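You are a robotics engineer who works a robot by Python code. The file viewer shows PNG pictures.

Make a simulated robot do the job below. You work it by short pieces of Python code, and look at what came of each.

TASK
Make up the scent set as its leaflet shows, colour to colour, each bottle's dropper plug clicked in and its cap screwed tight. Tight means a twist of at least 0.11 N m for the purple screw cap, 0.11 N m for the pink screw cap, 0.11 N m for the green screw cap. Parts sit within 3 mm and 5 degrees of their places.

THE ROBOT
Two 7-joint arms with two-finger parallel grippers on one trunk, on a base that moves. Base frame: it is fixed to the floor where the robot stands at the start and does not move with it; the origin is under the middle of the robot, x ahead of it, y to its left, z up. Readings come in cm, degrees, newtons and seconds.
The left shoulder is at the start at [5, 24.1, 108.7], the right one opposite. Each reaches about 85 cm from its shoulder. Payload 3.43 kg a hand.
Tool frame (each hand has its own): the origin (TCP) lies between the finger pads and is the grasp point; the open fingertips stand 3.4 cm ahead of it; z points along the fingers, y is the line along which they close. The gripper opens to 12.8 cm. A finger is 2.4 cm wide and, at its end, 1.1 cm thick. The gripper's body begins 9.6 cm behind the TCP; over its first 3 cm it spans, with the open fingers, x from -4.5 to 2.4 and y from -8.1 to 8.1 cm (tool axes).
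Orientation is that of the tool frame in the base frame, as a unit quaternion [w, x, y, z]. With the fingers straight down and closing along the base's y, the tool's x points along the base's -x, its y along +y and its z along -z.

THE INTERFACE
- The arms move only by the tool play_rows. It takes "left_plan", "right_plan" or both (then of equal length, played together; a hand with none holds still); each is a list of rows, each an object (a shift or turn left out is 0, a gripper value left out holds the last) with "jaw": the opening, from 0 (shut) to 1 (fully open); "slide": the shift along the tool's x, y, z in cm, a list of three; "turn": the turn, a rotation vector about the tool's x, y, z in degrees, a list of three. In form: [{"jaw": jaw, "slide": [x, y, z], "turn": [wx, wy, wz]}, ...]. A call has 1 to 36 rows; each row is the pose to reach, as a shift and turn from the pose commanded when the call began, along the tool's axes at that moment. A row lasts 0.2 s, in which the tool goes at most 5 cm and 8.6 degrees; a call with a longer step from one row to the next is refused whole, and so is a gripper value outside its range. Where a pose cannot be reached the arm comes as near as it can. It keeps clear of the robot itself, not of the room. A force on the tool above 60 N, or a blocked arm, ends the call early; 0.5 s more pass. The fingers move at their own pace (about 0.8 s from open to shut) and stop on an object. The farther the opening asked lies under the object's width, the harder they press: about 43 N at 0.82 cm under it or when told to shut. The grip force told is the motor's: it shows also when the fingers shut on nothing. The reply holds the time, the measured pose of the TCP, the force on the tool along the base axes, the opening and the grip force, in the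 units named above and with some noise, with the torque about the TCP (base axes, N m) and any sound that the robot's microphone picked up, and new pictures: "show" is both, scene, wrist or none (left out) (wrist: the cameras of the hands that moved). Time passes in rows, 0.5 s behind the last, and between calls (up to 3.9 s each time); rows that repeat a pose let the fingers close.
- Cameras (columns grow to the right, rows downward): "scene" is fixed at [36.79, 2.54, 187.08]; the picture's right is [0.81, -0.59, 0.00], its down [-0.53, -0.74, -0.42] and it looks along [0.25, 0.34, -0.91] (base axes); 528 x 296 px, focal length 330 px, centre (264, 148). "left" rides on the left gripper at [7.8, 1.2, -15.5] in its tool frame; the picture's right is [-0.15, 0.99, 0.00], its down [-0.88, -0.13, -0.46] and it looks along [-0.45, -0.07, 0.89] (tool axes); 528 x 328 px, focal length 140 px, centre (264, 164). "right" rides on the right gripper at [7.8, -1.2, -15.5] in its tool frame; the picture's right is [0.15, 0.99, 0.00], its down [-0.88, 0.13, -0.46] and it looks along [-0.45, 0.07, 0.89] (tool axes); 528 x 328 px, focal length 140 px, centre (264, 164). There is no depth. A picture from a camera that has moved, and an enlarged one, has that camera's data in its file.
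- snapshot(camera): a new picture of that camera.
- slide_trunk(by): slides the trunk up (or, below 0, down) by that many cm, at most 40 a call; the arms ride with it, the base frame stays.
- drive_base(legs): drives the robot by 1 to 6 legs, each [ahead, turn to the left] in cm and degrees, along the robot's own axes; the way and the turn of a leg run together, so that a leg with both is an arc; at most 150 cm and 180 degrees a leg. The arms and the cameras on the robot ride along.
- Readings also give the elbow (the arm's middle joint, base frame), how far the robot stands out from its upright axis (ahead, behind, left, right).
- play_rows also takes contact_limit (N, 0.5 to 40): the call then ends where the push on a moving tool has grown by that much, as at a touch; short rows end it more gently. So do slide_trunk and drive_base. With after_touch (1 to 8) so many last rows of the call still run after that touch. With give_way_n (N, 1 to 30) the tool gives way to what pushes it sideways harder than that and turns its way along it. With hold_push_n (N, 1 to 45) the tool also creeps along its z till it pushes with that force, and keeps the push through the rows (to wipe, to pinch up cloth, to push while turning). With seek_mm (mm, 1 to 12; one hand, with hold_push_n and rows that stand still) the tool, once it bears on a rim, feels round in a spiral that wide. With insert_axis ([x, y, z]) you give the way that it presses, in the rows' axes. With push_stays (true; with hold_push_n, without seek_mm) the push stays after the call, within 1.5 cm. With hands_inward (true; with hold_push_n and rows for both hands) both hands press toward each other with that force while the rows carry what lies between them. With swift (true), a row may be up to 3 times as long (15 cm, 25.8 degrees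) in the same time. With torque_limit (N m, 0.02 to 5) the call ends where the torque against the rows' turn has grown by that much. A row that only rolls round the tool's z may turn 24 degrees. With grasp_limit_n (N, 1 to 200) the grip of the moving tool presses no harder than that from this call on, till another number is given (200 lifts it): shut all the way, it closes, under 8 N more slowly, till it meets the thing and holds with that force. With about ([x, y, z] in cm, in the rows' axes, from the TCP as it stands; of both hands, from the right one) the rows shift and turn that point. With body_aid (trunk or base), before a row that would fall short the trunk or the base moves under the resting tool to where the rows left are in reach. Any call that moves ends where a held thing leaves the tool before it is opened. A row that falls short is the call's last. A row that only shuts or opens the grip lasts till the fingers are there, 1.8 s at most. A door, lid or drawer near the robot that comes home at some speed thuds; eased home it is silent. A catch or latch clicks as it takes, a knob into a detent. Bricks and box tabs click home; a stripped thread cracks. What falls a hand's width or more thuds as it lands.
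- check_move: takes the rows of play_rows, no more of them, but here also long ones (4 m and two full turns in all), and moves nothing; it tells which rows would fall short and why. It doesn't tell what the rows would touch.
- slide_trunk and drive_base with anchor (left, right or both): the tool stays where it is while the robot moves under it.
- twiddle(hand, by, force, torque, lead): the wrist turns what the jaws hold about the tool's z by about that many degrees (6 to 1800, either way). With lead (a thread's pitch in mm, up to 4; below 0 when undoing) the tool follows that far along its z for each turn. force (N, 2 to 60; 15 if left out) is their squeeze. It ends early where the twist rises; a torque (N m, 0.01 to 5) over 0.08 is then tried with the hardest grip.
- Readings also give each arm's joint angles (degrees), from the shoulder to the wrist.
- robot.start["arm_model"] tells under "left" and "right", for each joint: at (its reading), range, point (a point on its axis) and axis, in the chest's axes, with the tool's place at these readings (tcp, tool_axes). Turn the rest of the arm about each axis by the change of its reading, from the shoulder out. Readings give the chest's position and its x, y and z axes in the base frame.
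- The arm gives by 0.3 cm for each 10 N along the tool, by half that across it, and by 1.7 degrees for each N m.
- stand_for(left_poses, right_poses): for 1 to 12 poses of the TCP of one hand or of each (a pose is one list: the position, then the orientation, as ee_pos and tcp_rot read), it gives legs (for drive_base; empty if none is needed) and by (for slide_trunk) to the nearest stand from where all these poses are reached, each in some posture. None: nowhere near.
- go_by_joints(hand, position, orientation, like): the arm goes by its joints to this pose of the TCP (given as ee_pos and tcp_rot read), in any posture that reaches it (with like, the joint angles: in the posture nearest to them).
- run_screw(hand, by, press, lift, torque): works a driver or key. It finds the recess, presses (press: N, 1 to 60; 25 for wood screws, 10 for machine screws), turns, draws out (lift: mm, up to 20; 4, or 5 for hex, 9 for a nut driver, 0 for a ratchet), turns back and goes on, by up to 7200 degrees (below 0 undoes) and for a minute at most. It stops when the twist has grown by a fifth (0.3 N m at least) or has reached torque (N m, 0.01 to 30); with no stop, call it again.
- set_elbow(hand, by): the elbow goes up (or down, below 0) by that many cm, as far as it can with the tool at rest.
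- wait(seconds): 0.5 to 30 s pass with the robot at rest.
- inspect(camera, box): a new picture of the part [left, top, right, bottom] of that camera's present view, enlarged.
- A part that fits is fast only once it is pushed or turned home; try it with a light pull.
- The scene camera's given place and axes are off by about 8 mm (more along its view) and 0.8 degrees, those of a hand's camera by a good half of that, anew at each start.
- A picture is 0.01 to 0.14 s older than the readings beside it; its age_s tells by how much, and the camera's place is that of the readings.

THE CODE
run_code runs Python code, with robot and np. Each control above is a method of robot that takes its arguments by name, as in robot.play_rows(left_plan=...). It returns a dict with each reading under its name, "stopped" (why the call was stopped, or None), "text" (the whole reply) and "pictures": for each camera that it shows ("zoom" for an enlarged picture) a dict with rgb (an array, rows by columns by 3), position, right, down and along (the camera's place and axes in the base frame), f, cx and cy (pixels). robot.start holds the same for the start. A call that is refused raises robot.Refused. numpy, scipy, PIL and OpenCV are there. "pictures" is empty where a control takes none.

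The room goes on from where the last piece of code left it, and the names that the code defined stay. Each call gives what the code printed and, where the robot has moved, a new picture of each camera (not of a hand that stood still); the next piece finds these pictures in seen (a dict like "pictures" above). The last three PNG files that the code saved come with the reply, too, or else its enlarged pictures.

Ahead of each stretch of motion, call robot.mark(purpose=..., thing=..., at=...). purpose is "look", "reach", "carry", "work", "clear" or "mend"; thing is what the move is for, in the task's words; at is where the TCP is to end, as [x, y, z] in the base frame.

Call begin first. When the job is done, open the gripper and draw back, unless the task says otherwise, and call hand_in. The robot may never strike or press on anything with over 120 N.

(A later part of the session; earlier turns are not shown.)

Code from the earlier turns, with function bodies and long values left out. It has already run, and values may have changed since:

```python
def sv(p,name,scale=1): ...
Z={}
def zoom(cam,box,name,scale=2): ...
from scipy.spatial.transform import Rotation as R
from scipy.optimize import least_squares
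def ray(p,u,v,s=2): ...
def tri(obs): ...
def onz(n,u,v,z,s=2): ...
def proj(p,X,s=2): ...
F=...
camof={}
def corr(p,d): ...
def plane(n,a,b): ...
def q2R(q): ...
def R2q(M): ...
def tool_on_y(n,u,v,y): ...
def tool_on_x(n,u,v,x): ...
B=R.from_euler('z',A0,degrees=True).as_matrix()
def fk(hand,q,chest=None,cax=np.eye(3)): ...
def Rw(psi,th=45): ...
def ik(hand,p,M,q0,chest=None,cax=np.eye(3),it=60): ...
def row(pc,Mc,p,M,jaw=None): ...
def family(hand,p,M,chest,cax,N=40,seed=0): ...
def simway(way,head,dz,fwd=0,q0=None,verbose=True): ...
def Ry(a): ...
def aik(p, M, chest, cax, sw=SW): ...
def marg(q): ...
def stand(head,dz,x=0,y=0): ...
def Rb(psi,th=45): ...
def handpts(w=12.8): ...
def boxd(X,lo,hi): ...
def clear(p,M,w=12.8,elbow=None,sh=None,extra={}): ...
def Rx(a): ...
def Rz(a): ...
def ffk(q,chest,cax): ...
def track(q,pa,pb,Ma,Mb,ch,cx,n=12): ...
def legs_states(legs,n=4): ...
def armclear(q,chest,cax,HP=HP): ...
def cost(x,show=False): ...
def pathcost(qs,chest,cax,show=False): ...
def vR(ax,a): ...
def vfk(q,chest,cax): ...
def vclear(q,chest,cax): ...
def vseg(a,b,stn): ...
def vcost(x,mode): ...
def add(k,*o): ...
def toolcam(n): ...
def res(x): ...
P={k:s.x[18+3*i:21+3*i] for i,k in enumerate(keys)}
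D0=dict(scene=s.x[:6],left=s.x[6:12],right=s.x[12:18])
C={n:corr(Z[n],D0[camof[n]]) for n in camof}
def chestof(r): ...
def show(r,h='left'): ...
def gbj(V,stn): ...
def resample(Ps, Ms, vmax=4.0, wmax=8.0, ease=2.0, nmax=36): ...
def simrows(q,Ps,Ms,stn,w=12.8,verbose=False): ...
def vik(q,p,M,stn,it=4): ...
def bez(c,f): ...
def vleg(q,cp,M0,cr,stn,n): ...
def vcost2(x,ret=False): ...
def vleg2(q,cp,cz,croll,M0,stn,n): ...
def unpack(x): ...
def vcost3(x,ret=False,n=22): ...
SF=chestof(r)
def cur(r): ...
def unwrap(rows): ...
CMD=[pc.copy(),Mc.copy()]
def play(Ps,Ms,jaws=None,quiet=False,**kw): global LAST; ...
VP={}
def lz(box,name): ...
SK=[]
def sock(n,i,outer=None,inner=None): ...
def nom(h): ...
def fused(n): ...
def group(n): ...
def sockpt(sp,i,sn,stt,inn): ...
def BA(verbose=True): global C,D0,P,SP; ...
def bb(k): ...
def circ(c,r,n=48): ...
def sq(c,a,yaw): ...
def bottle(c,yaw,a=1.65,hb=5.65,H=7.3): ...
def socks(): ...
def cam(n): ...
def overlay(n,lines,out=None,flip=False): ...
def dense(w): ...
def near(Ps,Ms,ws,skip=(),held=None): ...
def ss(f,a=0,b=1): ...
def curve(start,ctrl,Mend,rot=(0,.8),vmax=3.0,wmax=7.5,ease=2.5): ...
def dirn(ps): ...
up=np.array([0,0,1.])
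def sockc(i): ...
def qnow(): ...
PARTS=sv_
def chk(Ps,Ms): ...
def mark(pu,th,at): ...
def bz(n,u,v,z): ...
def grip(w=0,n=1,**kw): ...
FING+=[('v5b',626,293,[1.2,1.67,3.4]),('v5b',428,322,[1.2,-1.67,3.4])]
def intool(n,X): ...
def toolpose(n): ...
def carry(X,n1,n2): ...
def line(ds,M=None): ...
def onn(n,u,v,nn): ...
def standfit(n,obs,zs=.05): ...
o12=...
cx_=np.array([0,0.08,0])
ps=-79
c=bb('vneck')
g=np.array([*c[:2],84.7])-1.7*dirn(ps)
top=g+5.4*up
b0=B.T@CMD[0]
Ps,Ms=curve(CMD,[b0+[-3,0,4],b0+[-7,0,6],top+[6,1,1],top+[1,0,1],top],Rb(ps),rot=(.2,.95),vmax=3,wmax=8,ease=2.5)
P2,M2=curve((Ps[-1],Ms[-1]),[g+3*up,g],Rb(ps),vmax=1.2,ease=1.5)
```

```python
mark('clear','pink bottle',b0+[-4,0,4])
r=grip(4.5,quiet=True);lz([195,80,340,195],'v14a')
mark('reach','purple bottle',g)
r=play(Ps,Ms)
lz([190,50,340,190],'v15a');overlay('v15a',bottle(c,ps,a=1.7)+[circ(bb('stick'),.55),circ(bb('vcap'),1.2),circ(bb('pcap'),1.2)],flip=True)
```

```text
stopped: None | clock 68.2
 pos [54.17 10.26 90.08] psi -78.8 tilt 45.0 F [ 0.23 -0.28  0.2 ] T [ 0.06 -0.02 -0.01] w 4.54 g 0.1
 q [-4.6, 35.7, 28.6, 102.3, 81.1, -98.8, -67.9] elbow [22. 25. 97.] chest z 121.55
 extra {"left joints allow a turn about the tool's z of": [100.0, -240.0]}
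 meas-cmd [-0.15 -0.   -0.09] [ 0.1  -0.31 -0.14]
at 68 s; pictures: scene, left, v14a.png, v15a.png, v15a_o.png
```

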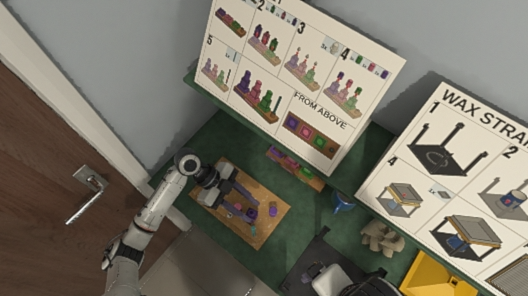

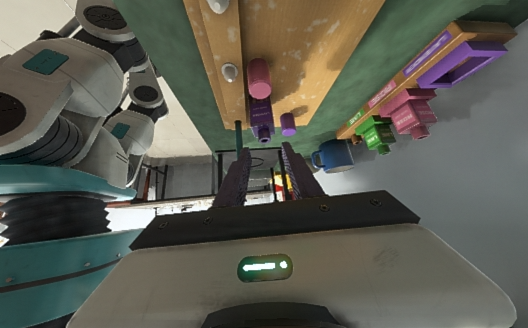

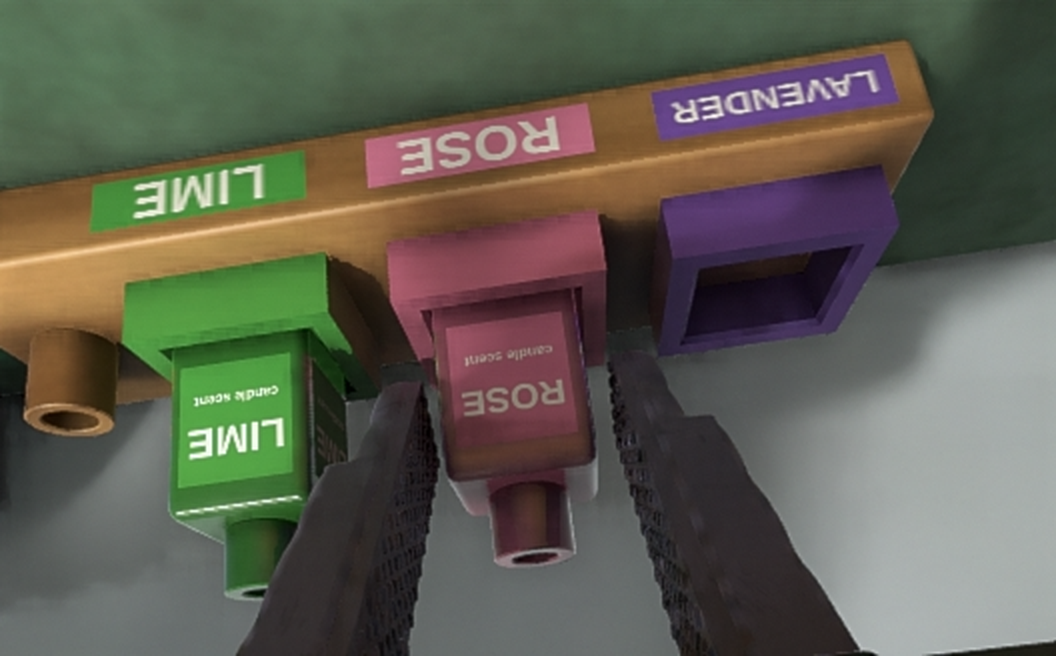

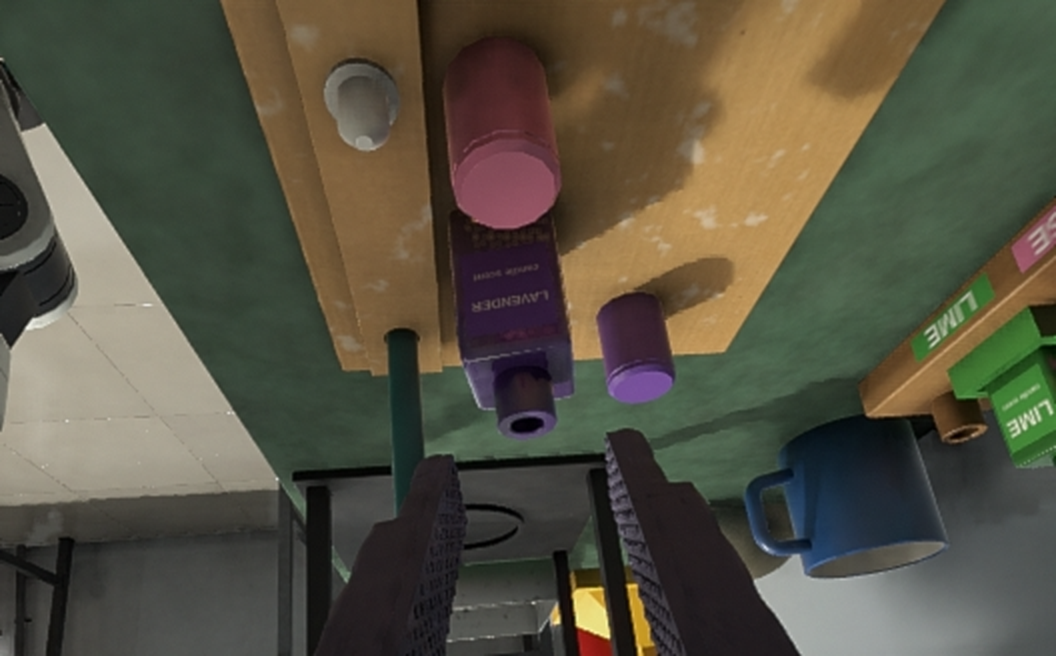

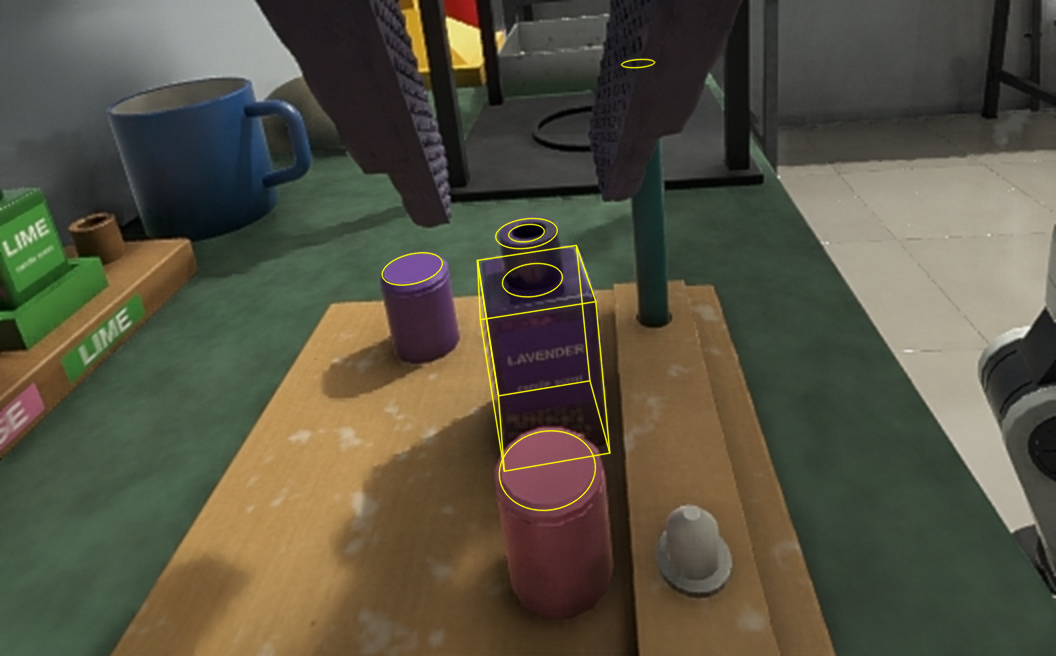

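```python
add('vneck',('v15a',528,424));add('pcap',('v15a',508,186));add('vcap',('v15a',642,386));add('p3',('v15a',364,143));add('b_fr',('v15a',726,352));add('b_nr',('v15a',342,371));add('tube',('v15a',964,433));add('strip_nr',('v15a',373,376));add('strip_fr',('v15a',442,372))
F['pn']=[('v14a',536,557)];add('tube',('v14a',68,419));sock('v14a',0,[(898,225),(668,259),(657,356),(833,332)],[(861,244),(697,267)]);sock('v14a',1,[(606,267),(391,300)],[(580,286),(422,311)]);sock('v14a',2,[(328,309),(122,341)],[(307,328),(158,350)])
sock('v9a',2,[(598,322),(383,354)],[(571,341),(412,365)]);sock('v9a',1,[(889,282),(661,315),(646,412),(825,389)],[(852,301),(688,324)]);add('tube',('v9a',296,438))
lz([345,80,450,165],'v15b')
Ps,Ms=curve(CMD,[g+3*up,g],Rb(ps),vmax=1.2,ease=1.5)
r=play(Ps,Ms,contact_limit=5)
if r['stopped'] is None:
    r=grip(0);lz([215,105,315,190],'v16b')
    if 3.1<r['left_grip_width']<3.5:
        held=(np.vstack(bottle(c,ps))-g)@B.T@Rb(ps);e=sockc(0)+[-1.7,0.05,88.3]
        Ps,Ms=curve(CMD,[g+6*up,g+7*up+[4,0,0],e+[-6,-1,2],e+1.5*up,e],Rb(0),rot=(.2,.85),vmax=2.6,ease=3);simrows(qnow(),Ps,Ms,SF,3.3);near(Ps,Ms,3.3,skip=['vb'],held=held)
        mark('carry','purple bottle',e-2.2*up)
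        r=play(Ps,Ms)
        lz([150,85,310,190],'v17a')
```

```text
stopped: None | clock 70.9
 pos [54.39 10.39 84.72] psi -79.0 tilt 44.9 F [ 0.41 -0.02 -0.8 ] T [-0.03 -0.01  0.  ] w 4.54 g 0.1
 q [-6.2, 33.0, 25.8, 96.5, 77.9, -94.0, -75.4] elbow [22. 24. 96.] chest z 121.55
 extra {"left joints allow a turn about the tool's z of": [90.0, -250.0]}
 meas-cmd [-0.02  0.04 -0.03] [ 0.08 -0.21 -0.13]
stopped: None | clock 71.8
 pos [54.38 10.38 84.73] psi -78.8 tilt 45.0 F [-0.28 -0.23  0.7 ] T [0.02 0.   0.05] w 3.32 g 23.3
 q [-6.3, 33.0, 25.8, 96.5, 77.9, -94.0, -75.4] elbow [22. 24. 96.] chest z 121.55
 extra {'left_mean force': [-0.09, -0.11, 0.2], 'right_mean force': [-0.04, -0.12, 0.0], "left joints allow a turn about the tool's z of": [90.0, -250.0]}
 meas-cmd [-0.05  0.04 -0.06] [ 0.07 -0.19 -0.09]
sim: rows 17 worst (1.5, 'stick') joint margin 18 err 0.0 end q [ 21.  20.  15.  87.  15. -68.  -2.] elbow [33. 15. 95.]
near: [('held-strip', 0.38), ('held-board', 0.63), ('held-sock', 0.67), ('pb', 1.64), ('stick', 1.87), ('held-pb', 2.05), ('strip', 2.11)]
stopped: None | clock 75.5
 pos [77.59 15.96 88.22] psi -0.1 tilt 45.2 F [-0.19  0.06 -1.4 ] T [0.02 0.02 0.  ] w 3.32 g 23.0
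 q [20.5, 20.2, 15.5, 87.1, 15.2, -67.2, -2.1] elbow [32. 14. 95.] chest z 121.58
 extra {"left joints allow a turn about the tool's z of": [220.0, -290.0]}
 meas-cmd [-0.09  0.01 -0.15] [-0.02 -0.13 -0.04]
at 76 s; pictures: scene, left, v15b.png, v16b.png, v17a.png
```

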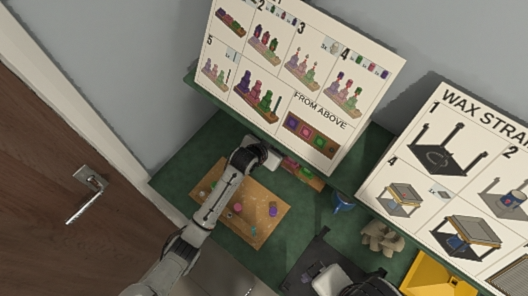

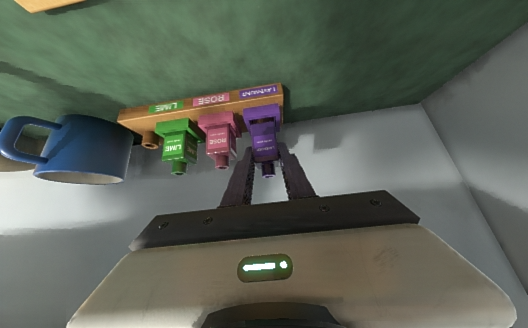

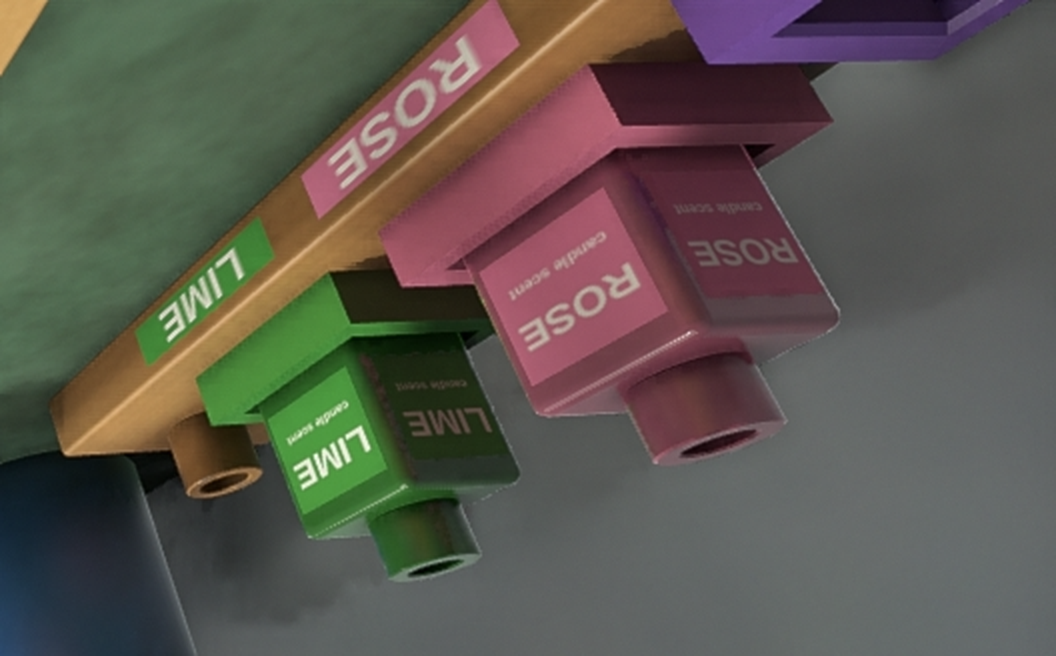

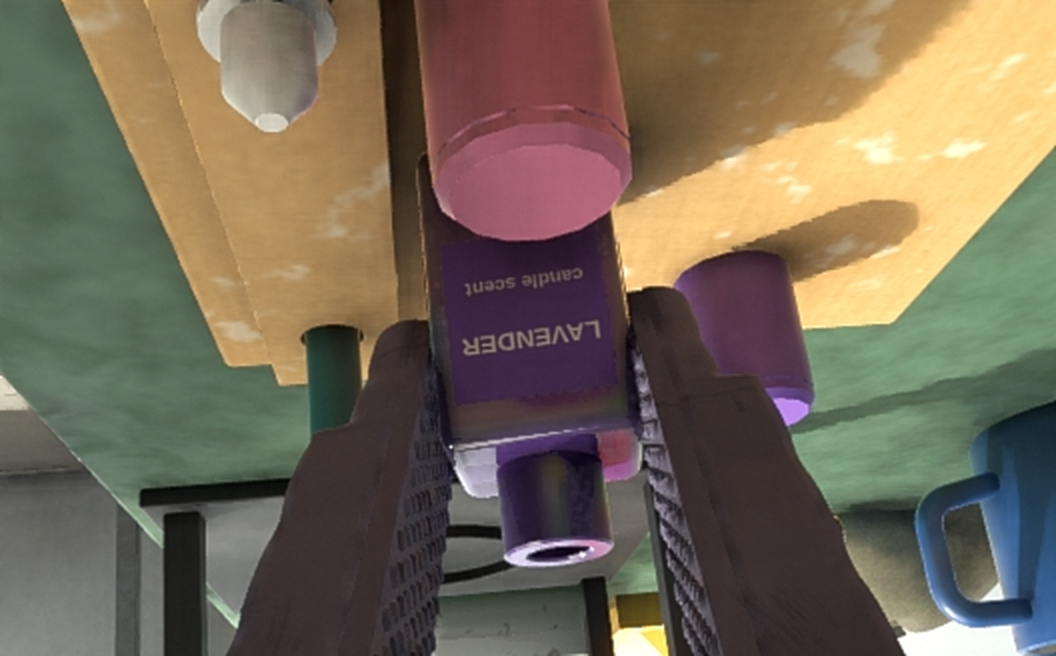

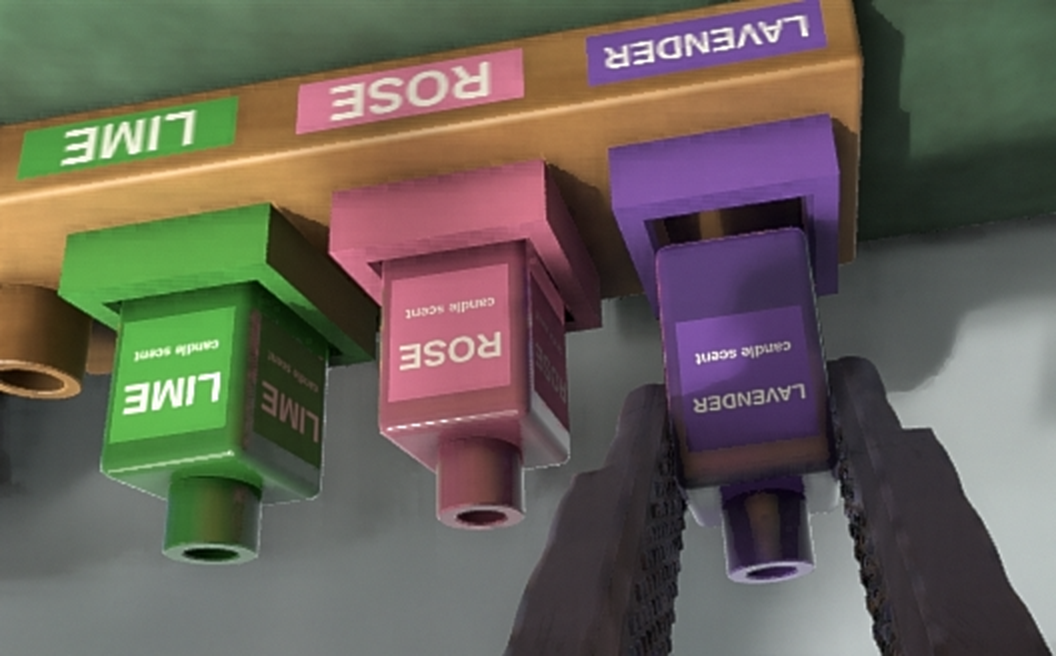

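```python
add('gn',('v15b',435,567),('v17a',211,553));add('pn',('v15b',719,442),('v17a',481,516));add('tube',('v15b',224,483),('v17a',32,380));add('p3',('v16b',271,122));add('pcap',('v16b',533,192))
sock('v15b',1,[(620,126),(401,286),None,(832,121)],[(615,149),(447,269),None,(774,144)]);sock('v15b',2,[(352,323),(211,424)],[(353,336),(245,413)])
o17=[(0,[(839,172),(612,207),None,(837,291)],[(812,195),(643,220)]),(1,[(547,218),(330,251),None,(601,326)],[(527,239),(366,263)]),(2,[(267,261),(59,292),None,(373,360)],[(252,281),(103,304)])]
for i,o,inn in o17:sock('v17a',i,o,inn)
sp,cs=standfit('v17a',o17);tp=B.T@toolpose('v17a')[0];cx_=(cs[0]-[1.70,0.03,0]-tp)*[1,1,0];print(tp,cx_)
if np.abs(cx_).max()<.35:
    cx_[0]-=.05
    Ps,Ms=line([cx_-z*up for z in(.3,.65,1.0,1.35,1.65,1.9,2.1,2.25,2.4,2.5)])
    r=play(Ps,Ms,contact_limit=7)
    lz([150,85,310,200],'v18a');print('held',carry([*bb('vneck')[:2],78.82],'v16b','v18a'))
```

```text
v17a stand delta [ 0.02  0.1  -0.02 -0.04] sd [0.05 0.04 0.2  0.04] cost 10.5 [array([79.43, 16.02, 81.72]), array([79.43,  9.64, 81.72]), array([79.43,  3.27, 81.72])]
[77.62 15.92 88.2 ] [ 0.11  0.07 -0.  ]
stopped: stopped in row 5 (left hand): the force on the tool changed by as much as was asked; the commanded pose now lies on the row's line, as far along as the tool got | clock 77.1
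 pos [77.71 16.1  87.37] psi 0.0 tilt 44.9 F [-1.24 -0.98 -2.2 ] T [0.   0.18 0.04] w 3.32 g 23.8
 q [20.2, 20.0, 15.5, 85.8, 15.3, -65.8, -2.3] elbow [32. 15. 95.] chest z 121.57
 extra {"left joints allow a turn about the tool's z of": [230.0, -290.0], 'stopped in row 5 (left hand)': "the force on the tool changed by as much as was asked; the commanded pose now lies on the row's line, as far along as the tool got"}
 meas-cmd [0. 0. 0.] [0. 0. 0.]
held [79.4  16.07 81.44]
at 77 s; pictures: scene, left, v18a.png
```

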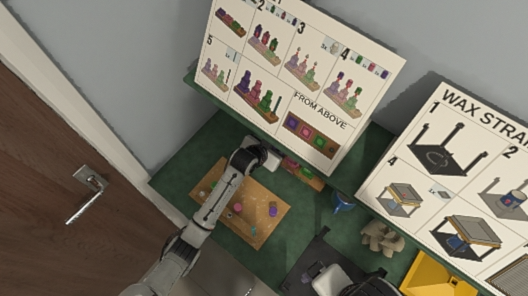

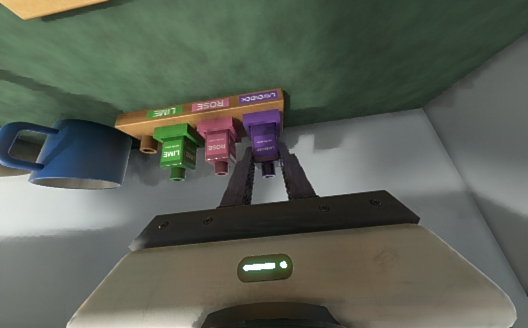

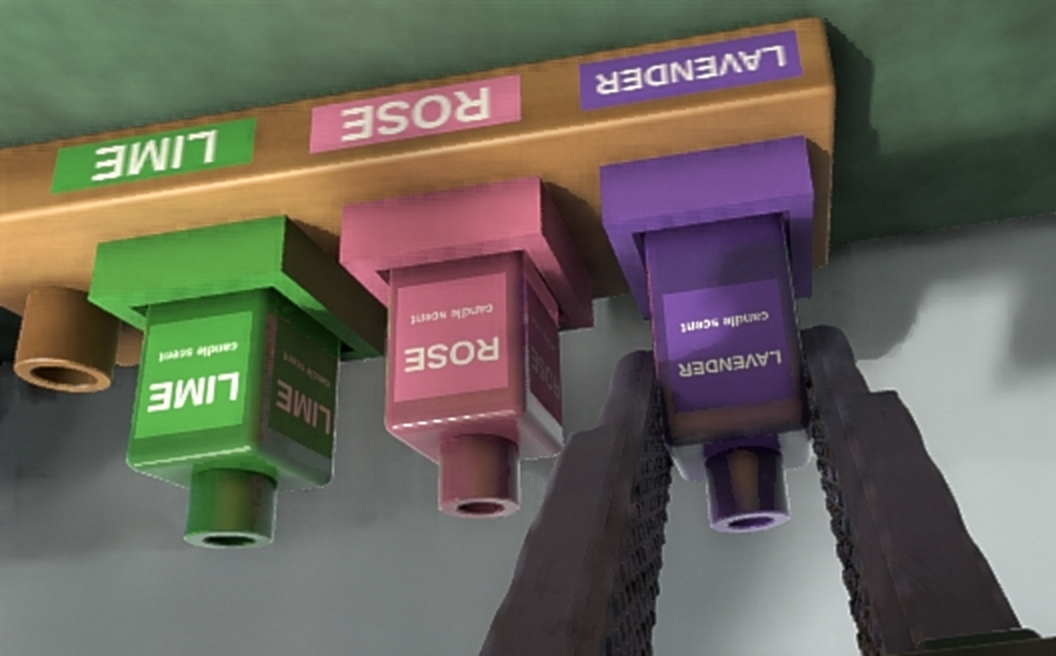

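```python
add('gn',('v18a',229,540));add('pn',('v18a',479,508));add('tube',('v18a',63,375));sock('v18a',0,[(814,190),(602,222)],[(789,212),(632,235)]);sock('v18a',1,[(543,231),(340,262),None,(593,325)],[(524,250),(374,273)]);sock('v18a',2,[(282,270),(88,298),None,(383,356)],[(267,289),(128,309)])
cx_=np.array([-.1,-.05,0])
Ps,Ms=line([cx_-z*up for z in(.25,.5,.75,1.0,1.2,1.35,1.5,1.6)])
r=play(Ps,Ms,contact_limit=9)
lz([150,85,310,200],'v19a');print('held',carry([*bb('vneck')[:2],78.82],'v16b','v19a'))
```

```text
stopped: None | clock 78.8
 pos [77.6  15.9  86.13] psi 0.2 tilt 45.5 F [-0.1   0.03  3.6 ] T [0.06 0.06 0.04] w 3.32 g 23.4
 q [19.1, 19.5, 15.5, 84.9, 15.1, -63.3, -2.5] elbow [32. 14. 95.] chest z 121.59
 extra {"left joints allow a turn about the tool's z of": [230.0, -290.0]}
 meas-cmd [-0.03 -0.08  0.4 ] [ 0.16 -0.5   0.01]
held [79.33 16.   80.2 ]
at 79 s; pictures: scene, left, v19a.png
```

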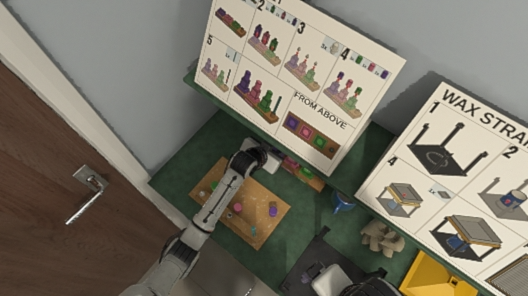

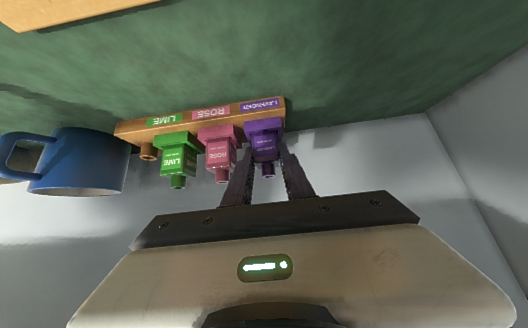

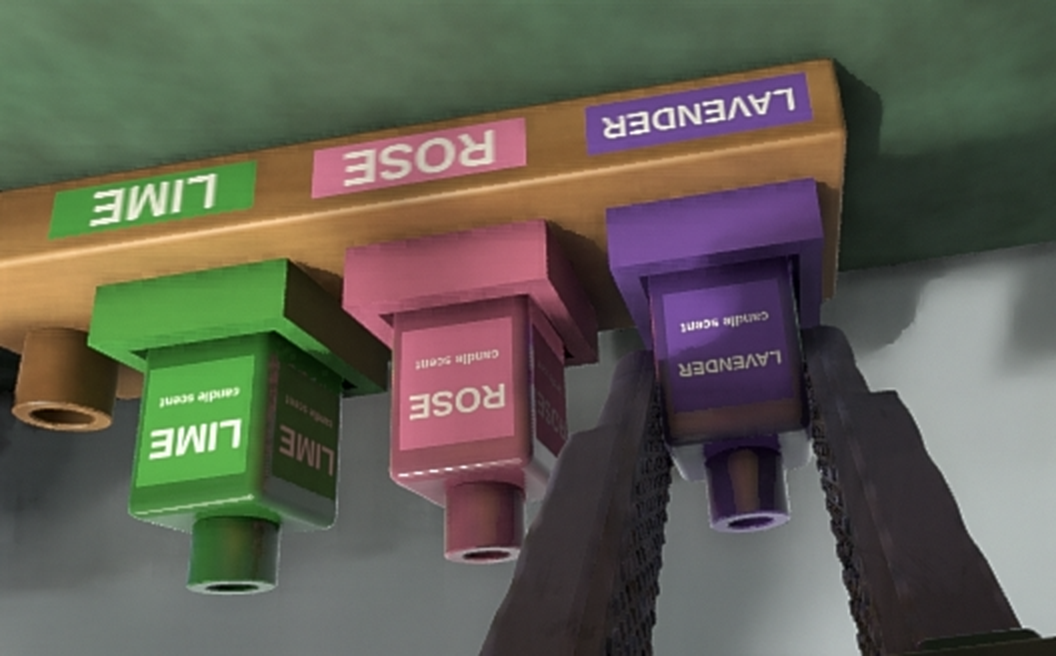

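```python
add('gn',('v19a',232,587));add('pn',('v19a',485,555));add('tube',('v19a',62,416));sock('v19a',0,[(823,234),(609,266)],[(798,254),(640,278)]);sock('v19a',1,[(549,275),(342,305),None,(598,361)],[(530,293),(377,316)]);sock('v19a',2,[(284,315),(87,342),None,(386,390)],[(270,332),(128,353)])
b0=B.T@CMD[0];mark('clear','purple bottle',b0+[-4,0,4])
r=grip(4.5,quiet=True);lz([150,85,310,200],'v20a')
def plug(c,zf=80.0,tf=.17,zc=81.1,rf=.87,rc=.56):
    xy=list(c[:2]);return [circ(xy+[zf],rf),circ(xy+[zf+tf],rf),circ(xy+[zf+tf],rc),circ(xy+[zf+zc-80],rc),circ(xy+[zf+1.58],.17)]
overlay('v5a',plug(bb('p1'))+plug(bb('p2')),flip=True);overlay('v3c',plug(bb('p2')),flip=True)
```

```text
at 80 s; pictures: scene, left, v20a.png, v5a_o.png, v3c_o.png
```

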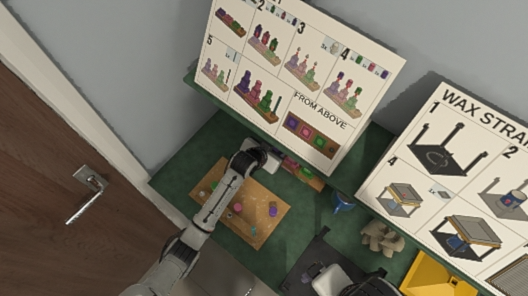

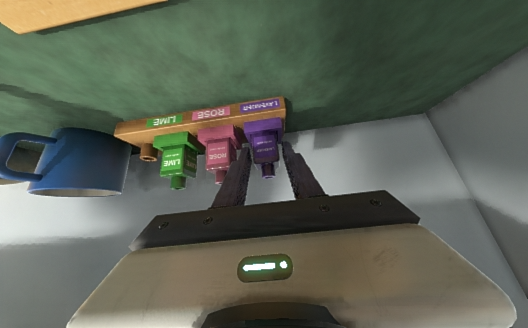

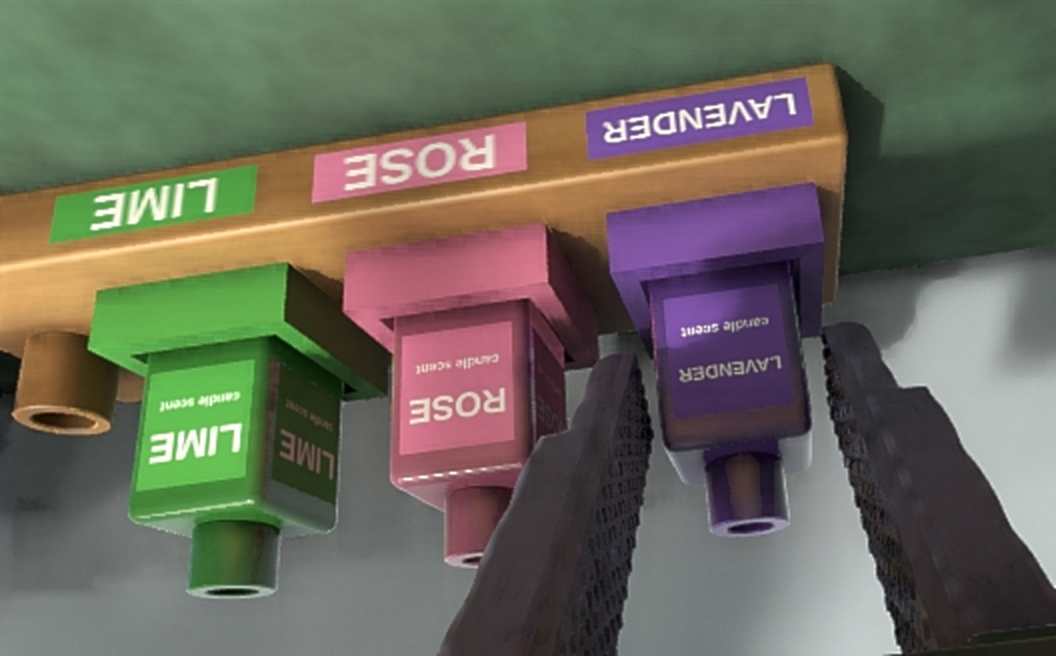

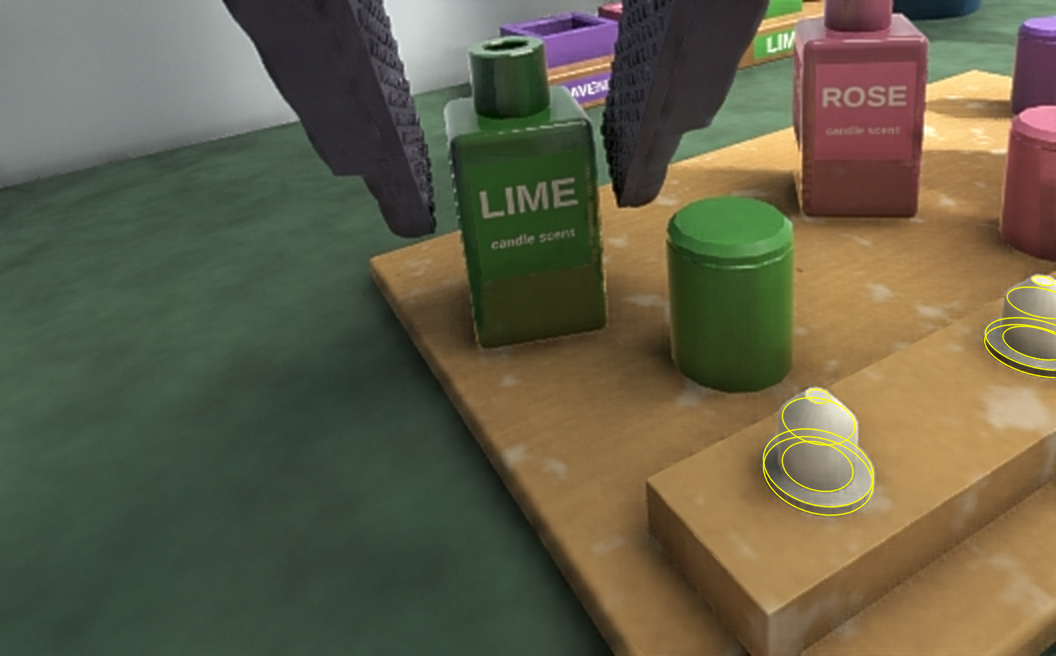

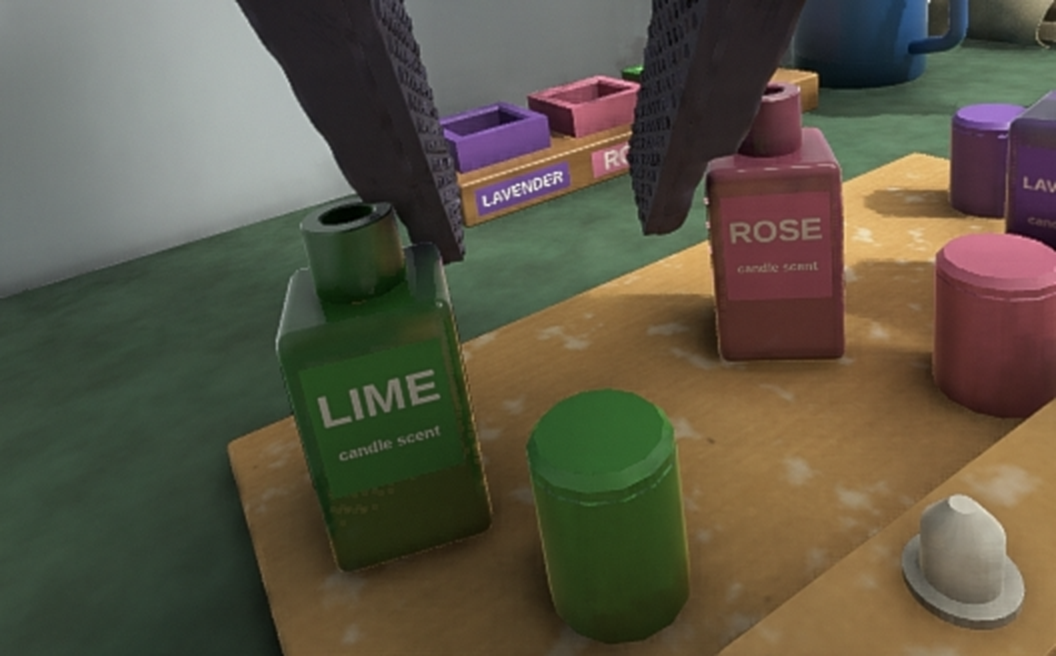

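```python
add('gn',('v20a',232,591));add('tube',('v20a',62,420));F['vn']=[('v20a',749,526)];sock('v20a',0,[(824,238),(609,270)],[(799,258),(641,282)]);sock('v20a',1,[(549,279),(342,309)],[(530,297),(377,320)]);sock('v20a',2,[(285,319),(87,346),None,(386,394)],[(271,336),(128,357)])
def group(n):return camof[n]+(str(VP[n][0]) if n in VP else str(np.round(Z[n]['position'],1)))
def BA(verbose=True):
    global P,C,D0,SP
    keys=[k for k in F if len({group(o[0]) for o in F[k]})>1]
    used=sorted({o[0] for k in keys for o in F[k]}|{s_[4] for s_ in SK});gs=sorted({group(n) for n in used if camof[n]!='scene'});o1=25+6*len(gs)
    alln=[n for n in camof if camof[n]=='scene' or group(n) in gs];ZF={n:fused(n) for n in alln};gi={n:gs.index(group(n)) for n in alln if camof[n]!='scene'}
    sig=lambda n:max(1.5,Z[n]['f']/500)*(2 if camof[n]=='scene' else 1);ci=dict(scene=0,left=1,right=2)
    obs=[(k,)+tuple(o) for k in keys for o in F[k]];lab=[o[:2] for o in obs]+[s_[:5] for s_ in SK]+[('fing',f_[0]) for f_ in FING]
    ns=[o[1] for o in obs]+[s_[4] for s_ in SK];cs_=[ZF[n] for n in ns]+[toolcam(f_[0]) for f_ in FING];nn=ns+[f_[0] for f_ in FING]
    UV=np.array([o[2:] for o in obs]+[s_[5:] for s_ in SK]+[f_[1:3] for f_ in FING],float);SG=np.array([sig(n) for n in ns]+[Z[f_[0]]['f']/120 for f_ in FING])
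    CP=np.array([c_['position'] for c_ in cs_]);CM=np.array([np.stack([c_['right'],c_['down'],c_['along']],1) for c_ in cs_]);K=np.array([[c_['f'],c_['cx'],c_['cy']] for c_ in cs_])
    CI=np.array([ci[camof[n]] for n in nn]);GI=np.array([gi.get(n,-1) for n in ns]+[-1]*len(FING));KI=np.array([keys.index(o[0]) for o in obs]);SA=np.array([s_[:4] for s_ in SK],float);XF=np.array([f_[3] for f_ in FING])
    def res(x):
        sp=x[18:25];a=np.where(SA[:,3]>0,sp[6],sp[5]);XS=(np.stack([SA[:,1]*a,SA[:,2]*a+(1-SA[:,0])*sp[4],0*a],1)@Rz(np.radians(sp[2])).T+[sp[0],sp[1],sp[3]])@B.T
        X=np.vstack([x[o1:].reshape(-1,3)[KI],XS,XF]);d=x[:18].reshape(3,6)[CI]+np.vstack([x[25:o1].reshape(-1,6),np.zeros(6)])[GI]
        Y=R.from_rotvec(np.radians(d[:,3:])).inv().apply(np.einsum('nji,nj->ni',CM,X-CP)-d[:,:3]);uv=(Y[:,:2]/Y[:,2:]*K[:,:1]+K[:,1:])*2
        return np.concatenate([((uv-UV)/SG[:,None]).ravel(),x[:6]/[.6,.6,.9,.6,.6,.6],x[6:12]/[.4,.4,.5,.4,.4,.4],x[12:18]/[.4,.4,.5,.4,.4,.4],x[25:o1]/np.tile([.06,.06,.06,.12,.12,.12],len(gs))])
    x0=np.concatenate([D0['scene'],D0['left'],D0['right'],SP,np.zeros(6*len(gs))]+[P[k] if k in P else tri(F[k])[0] for k in keys])
    s=least_squares(res,x0,loss='soft_l1',x_scale='jac',max_nfev=60);rr=res(s.x);x=s.x
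    D0=dict(scene=x[:6],left=x[6:12],right=x[12:18]);C={n:corr(ZF[n],D0[camof[n]]+(x[25+6*gi[n]:31+6*gi[n]] if n in gi else 0)) for n in alln};P={k:x[o1+3*i:o1+3*i+3] for i,k in enumerate(keys)};SP=x[18:25]
    sd=np.sqrt(np.diag(np.linalg.pinv(s.jac.T@s.jac)))
    print('cost',round(s.cost,1),len(rr),'left',D0['left'],sd[6:12],'\nstand',SP,sd[18:25])
    print('outliers',[(l,rr[2*i:2*i+2].round(1)) for i,l in enumerate(lab) if np.abs(rr[2*i:2*i+2]).max()>2.8])
    for i,k in enumerate(keys):
        if verbose is True or k in verbose:print(k,B.T@P[k],sd[o1+3*i:o1+3*i+3])
BA(['p1','p2','p3','gn','pn','tube','gcap','pcap','vcap','stick','strip_nl','strip_nr','strip_fl','b_fl','b_fr'])
print('vn',onn('v20a',749,526,79.38))
PARTS['vb']=['bottle',sockc(0)+87.5*up,0]
for k_,kk in dict(gc='gcap',pc='pcap',vc='vcap',p1='p1',p2='p2',p3='p3',stick='stick',tube='tube').items():PARTS[k_][1]=bb(kk)
CORN=np.array([1.2,0,3.4])
def plugpose(k,ps,zc=80.27):return np.array([*bb(k)[:2],zc])-B.T@Rb(ps)@CORN
q=qnow();s0=list(CMD)
for k_,ps,i in(('p1',10,0),('p2',0,1),('p3',-14,2)):
    g=plugpose(k_,ps);top=g+2.2*up;b0=B.T@s0[0]
    Ps,Ms=curve(s0,[b0+[-3,0,4] if i==0 else b0+[-2,0,2.5],b0+[-8,0,5] if i==0 else b0+[-6,0,3],top+[5,0,3],top+1.5*up,top],Rb(ps),rot=(.25,.9),vmax=3.2,ease=2.5);q=simrows(q,Ps,Ms,SF,3);near(Ps+[B@g],Ms+[Rb(ps)],[4.5 if i==0 else 2.2]*4+[2.2]*(len(Ps)-3))
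    e=sockc(i)+89.2*up-B.T@Rb(0)@CORN
    Ps,Ms=curve((B@g,Rb(ps)),[g+4*up,g+5*up+[3,0,0],e+[-8,0,2],e+1.5*up,e],Rb(0),rot=(.2,.85),vmax=3,ease=3);q=simrows(q,Ps,Ms,SF,1.2);near(Ps,Ms,1.2,skip=[k_]);s0=[B@(e-1.5*up),Rb(0)]
```

```text
cost 231.6 1050 left [-0.39  0.12  0.11  0.07  0.26 -0.05] [0.04 0.04 0.05 0.08 0.08 0.06] 
stand [79.48  9.6   0.14 81.7   6.39  2.45  1.85] [0.05 0.03 0.11 0.05 0.01 0.01 0.01]
outliers [(('st_nl', 'v4a'), array([1.4, 3.7])), ((2, 1, -1, 1, 'v2b'), array([1.6, 3.2])), ((2, 1, 1, 1, 'v2b'), array([4.4, 2.3])), ((0, -1, -1, 0, 'r2b'), array([0.7, 2.8])), ((0, 1, 1, 1, 'v6b'), array([-0.1,  3. ])), ((0, -1, 1, 1, 'v10a'), array([-2.9, -0.6])), ((1, 1, 1, 0, 'v13a'), array([-0.7,  3.7])), ((0, -1, -1, 0, 'v14a'), array([ 2.9, -0.7])), ((2, -1, 1, 1, 'v18a'), array([ 3.1, -1.5]))]
b_fl [65.39 30.7  78.74] [0.06 0.05 0.07]
b_fr [65.83  0.92 78.64] [0.08 0.06 0.08]
gcap [55.11 24.65 82.18] [0.05 0.04 0.07]
pcap [54.12 13.91 82.22] [0.04 0.04 0.06]
vcap [60.23  4.15 82.24] [0.05 0.04 0.07]
stick [50.83  4.61 90.04] [0.05 0.04 0.06]
p1 [50.62 26.64 81.5 ] [0.04 0.04 0.06]
p2 [50.69 20.66 81.49] [0.04 0.04 0.06]
p3 [50.73 14.66 81.51] [0.04 0.04 0.06]
strip_nr [49.46  2.18 79.89] [0.06 0.07 0.09]
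strip_nl [49.08 29.09 79.93] [0.05 0.04 0.07]
strip_fl [52.01 29.13 79.92] [0.05 0.04 0.07]
tube [79.53 -2.1  82.24] [0.07 0.04 0.06]
gn [79.57  3.12 87.45] [0.09 0.04 0.05]
pn [79.37  9.62 87.49] [0.11 0.04 0.06]
vn [79.38 15.9  87.47]
sim: rows 13 worst (5.0, 'wallB') joint margin 13 err 0.0 end q [-31.   5.  46. 130.  32. -64.  -7.] elbow [ 5. 14. 94.]
near: [('strip', 0.32), ('vb', 0.42), ('p1', 0.52), ('gc', 1.02), ('sock', 1.36), ('pb', 1.43), ('board', 1.52)]
sim: rows 14 worst (2.2, 'shelf') joint margin 14 err 0.0 end q [ 23.  23.  14.  91.  17. -74.   1.] elbow [34. 16. 96.]
near: [('strip', 1.06), ('gc', 1.24), ('vb', 1.7), ('shelf', 2.16), ('board', 2.26), ('p2', 3.58), ('pb', 4.11)]
sim: rows 12 worst (3.3, 'shelf') joint margin 10 err 0.0 end q [-34.   6.  40. 134.  34. -63. -10.] elbow [ 4. 15. 95.]
near: [('strip', 0.32), ('p2', 0.52), ('vb', 0.91), ('board', 1.52), ('gc', 1.83), ('p1', 3.16), ('p3', 3.17)]
sim: rows 14 worst (2.1, 'shelf') joint margin 10 err 0.0 end q [ 25.  17.   8.  93.   9. -75.   6.] elbow [34. 12. 96.]
near: [('strip', 1.06), ('pb', 1.7), ('shelf', 2.15), ('gc', 2.15), ('board', 2.26), ('pc', 3.24), ('p3', 3.66)]
sim: rows 12 worst (3.3, 'shelf') joint margin 9 err 0.0 end q [-37.  11.  34. 135.  40. -61. -16.] elbow [ 4. 18. 96.]
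near: [('strip', 0.32), ('p3', 0.52), ('pc', 0.64), ('pb', 0.88), ('board', 1.52), ('p2', 2.99), ('shelf', 3.26)]
sim: rows 14 worst (2.1, 'shelf') joint margin 9 err 0.0 end q [ 27.  12.   2.  93.   2. -76.  12.] elbow [35.  9. 96.]
near: [('pc', 0.63), ('strip', 1.07), ('gb', 1.75), ('shelf', 2.14), ('board', 2.27), ('p2', 3.55), ('pb', 4.01)]
at 80 s; pictures: none, as the robot has not moved
```

```python
k_='p1';ps=10;g=plugpose(k_,ps,80.2);top=g+2.0*up;b0=B.T@CMD[0]
Ps,Ms=curve(CMD,[b0+[-3,0,4],b0+[-8,0,5],top+[5,0,3],top+1.5*up,top],Rb(ps),rot=(.25,.9),vmax=3.2,ease=2.5);chk(Ps+[B@g],Ms+[Rb(ps)])
mark('reach','dropper plug',g)
r=play(Ps,Ms,[4.5]*4+[2.2]*(len(Ps)-4))
lz([218,98,308,168],'v21a')
def corners(n,w):t,M=toolpose(n);return [np.array([B.T@(t+M@[1.2,s*w/2,z]) for z in(1.5,3.4)]+[B.T@(t+M@[-1.2,s*w/2,3.4])]) for s in(-1,1)]
overlay('v21a',plug(bb(k_),79.95,.15,rc=.6)+corners('v21a',r['left_grip_width']),flip=True)
```

```text
check: every row is in reach
stopped: None | clock 83.1
 pos [49.08 26.37 85.62] psi 9.5 tilt 45.2 F [ 0.41 -0.02  0.2 ] T [ 0.02 -0.03  0.  ] w 2.23 g 0.0
 q [-30.8, 5.0, 46.0, 129.6, 31.9, -63.5, -7.5] elbow [ 5. 14. 95.] chest z 121.59
 extra {"left joints allow a turn about the tool's z of": [220.0, -30.0]}
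 meas-cmd [0.   0.01 0.09] [-0.01 -0.14 -0.38]
at 83 s; pictures: scene, left, v21a.png, v21a_o.png
```

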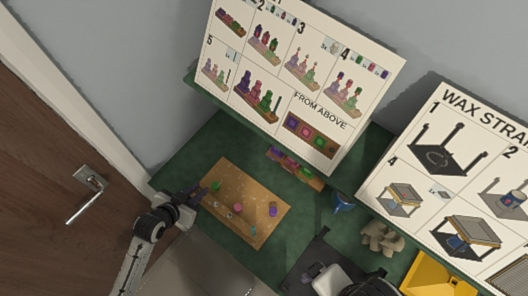

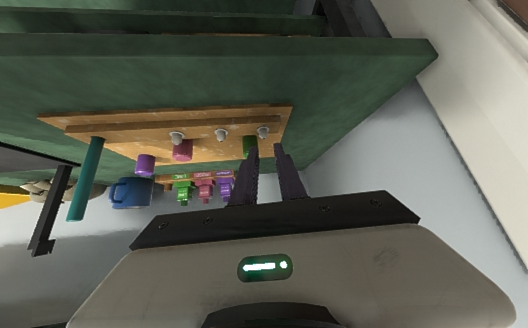

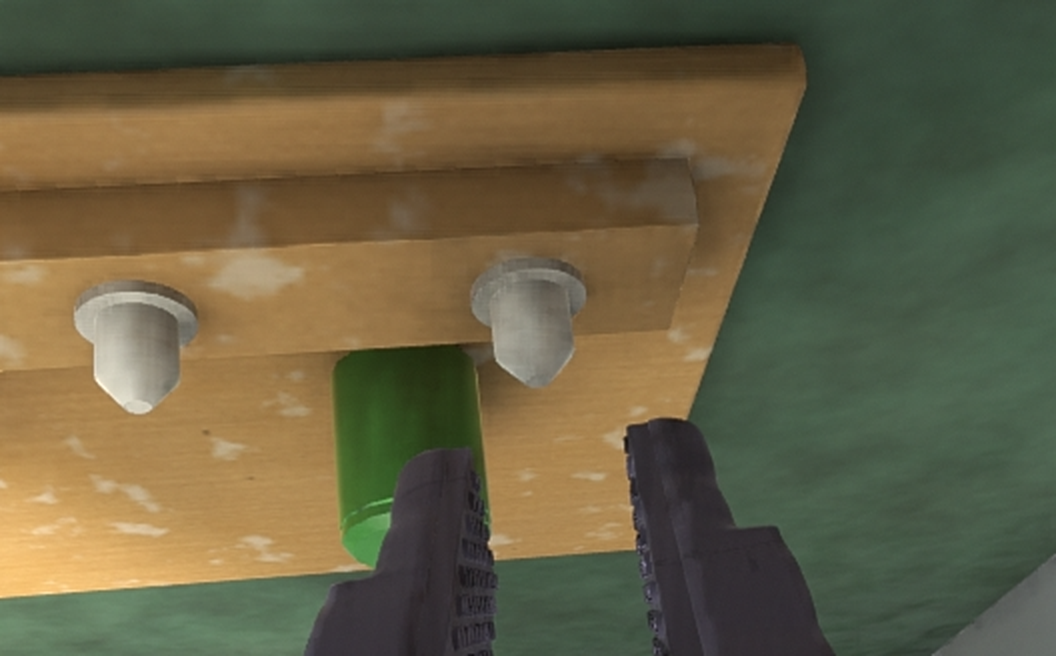

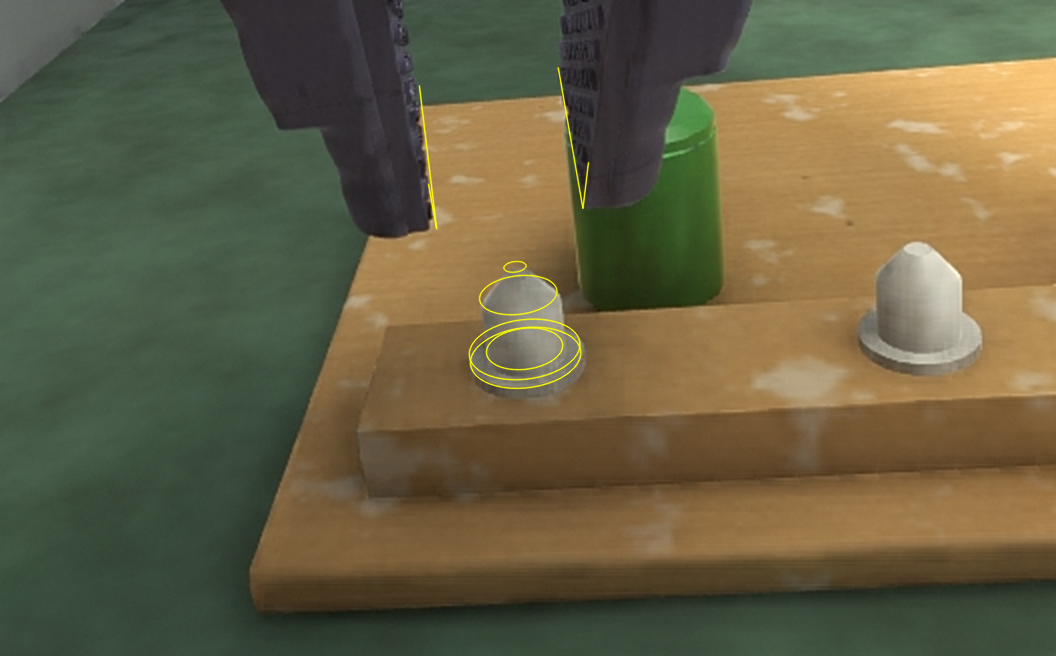

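```python
add('p1',('v21a',538,380));add('p2',('v21a',138,407));add('strip_nl',('v21a',698,224));add('strip_fl',('v21a',671,329));add('b_nl',('v21a',806,85))
FING+=[('v21a',624,428,[1.2,1.115,3.4]),('v21a',473,450,[1.2,-1.115,3.4])]
BA(['p1','p2','strip_nl'])
t,M=toolpose('v21a');cn_=B.T@(t+M@CORN);tip=onn('v21a',538,380,bb('p1')[0]);fl=onn('v21a',529,299,bb('p1')[0]);print(cn_,tip,fl)
d=np.array([tip[0],tip[1],tip[2]-1.4+.08])-cn_;print(d)
Ps,Ms=line([d*[1,1,f] for f in(.2,.45,.7,.9,1)])
r=play(Ps,Ms,contact_limit=4)
lz([218,113,308,183],'v22a')
```

```text
cost 233.7 1070 left [-0.4   0.11  0.12  0.07  0.27 -0.06] [0.04 0.04 0.05 0.08 0.08 0.06] 
stand [79.49  9.59  0.16 81.68  6.39  2.45  1.85] [0.05 0.03 0.1  0.05 0.01 0.01 0.01]
outliers [(('st_nl', 'v4a'), array([1.4, 3.8])), ((2, 1, -1, 1, 'v2b'), array([1.6, 3.2])), ((2, 1, 1, 1, 'v2b'), array([4.4, 2.3])), ((0, -1, -1, 0, 'r2b'), array([0.7, 2.8])), ((0, 1, 1, 1, 'v6b'), array([-0.1,  3. ])), ((0, -1, 1, 1, 'v10a'), array([-2.9, -0.6])), ((1, 1, 1, 0, 'v13a'), array([-0.7,  3.7])), ((0, -1, -1, 0, 'v14a'), array([ 2.9, -0.7])), ((2, -1, 1, 1, 'v18a'), array([ 3.1, -1.5]))]
p1 [50.62 26.63 81.47] [0.04 0.04 0.05]
p2 [50.69 20.64 81.47] [0.04 0.04 0.05]
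strip_nl [49.08 29.07 79.88] [0.05 0.04 0.06]
[50.66 26.65 82.41] [50.62 26.63 81.46] [50.62 26.63 80.04]
[-0.04 -0.03 -2.28]
stopped: None | clock 84.4
 pos [49.03 26.41 83.39] psi 9.8 tilt 45.0 F [ 0.43 -0.65  0.9 ] T [-0.01  0.02  0.01] w 2.23 g 0.0
 q [-31.0, 3.7, 44.4, 126.3, 31.0, -59.4, -9.3] elbow [ 5. 14. 94.] chest z 121.59
 extra {"left joints allow a turn about the tool's z of": [230.0, -20.0]}
 meas-cmd [0.01 0.08 0.11] [ 0.07  0.02 -0.23]
at 84 s; pictures: scene, left, v22a.png
```

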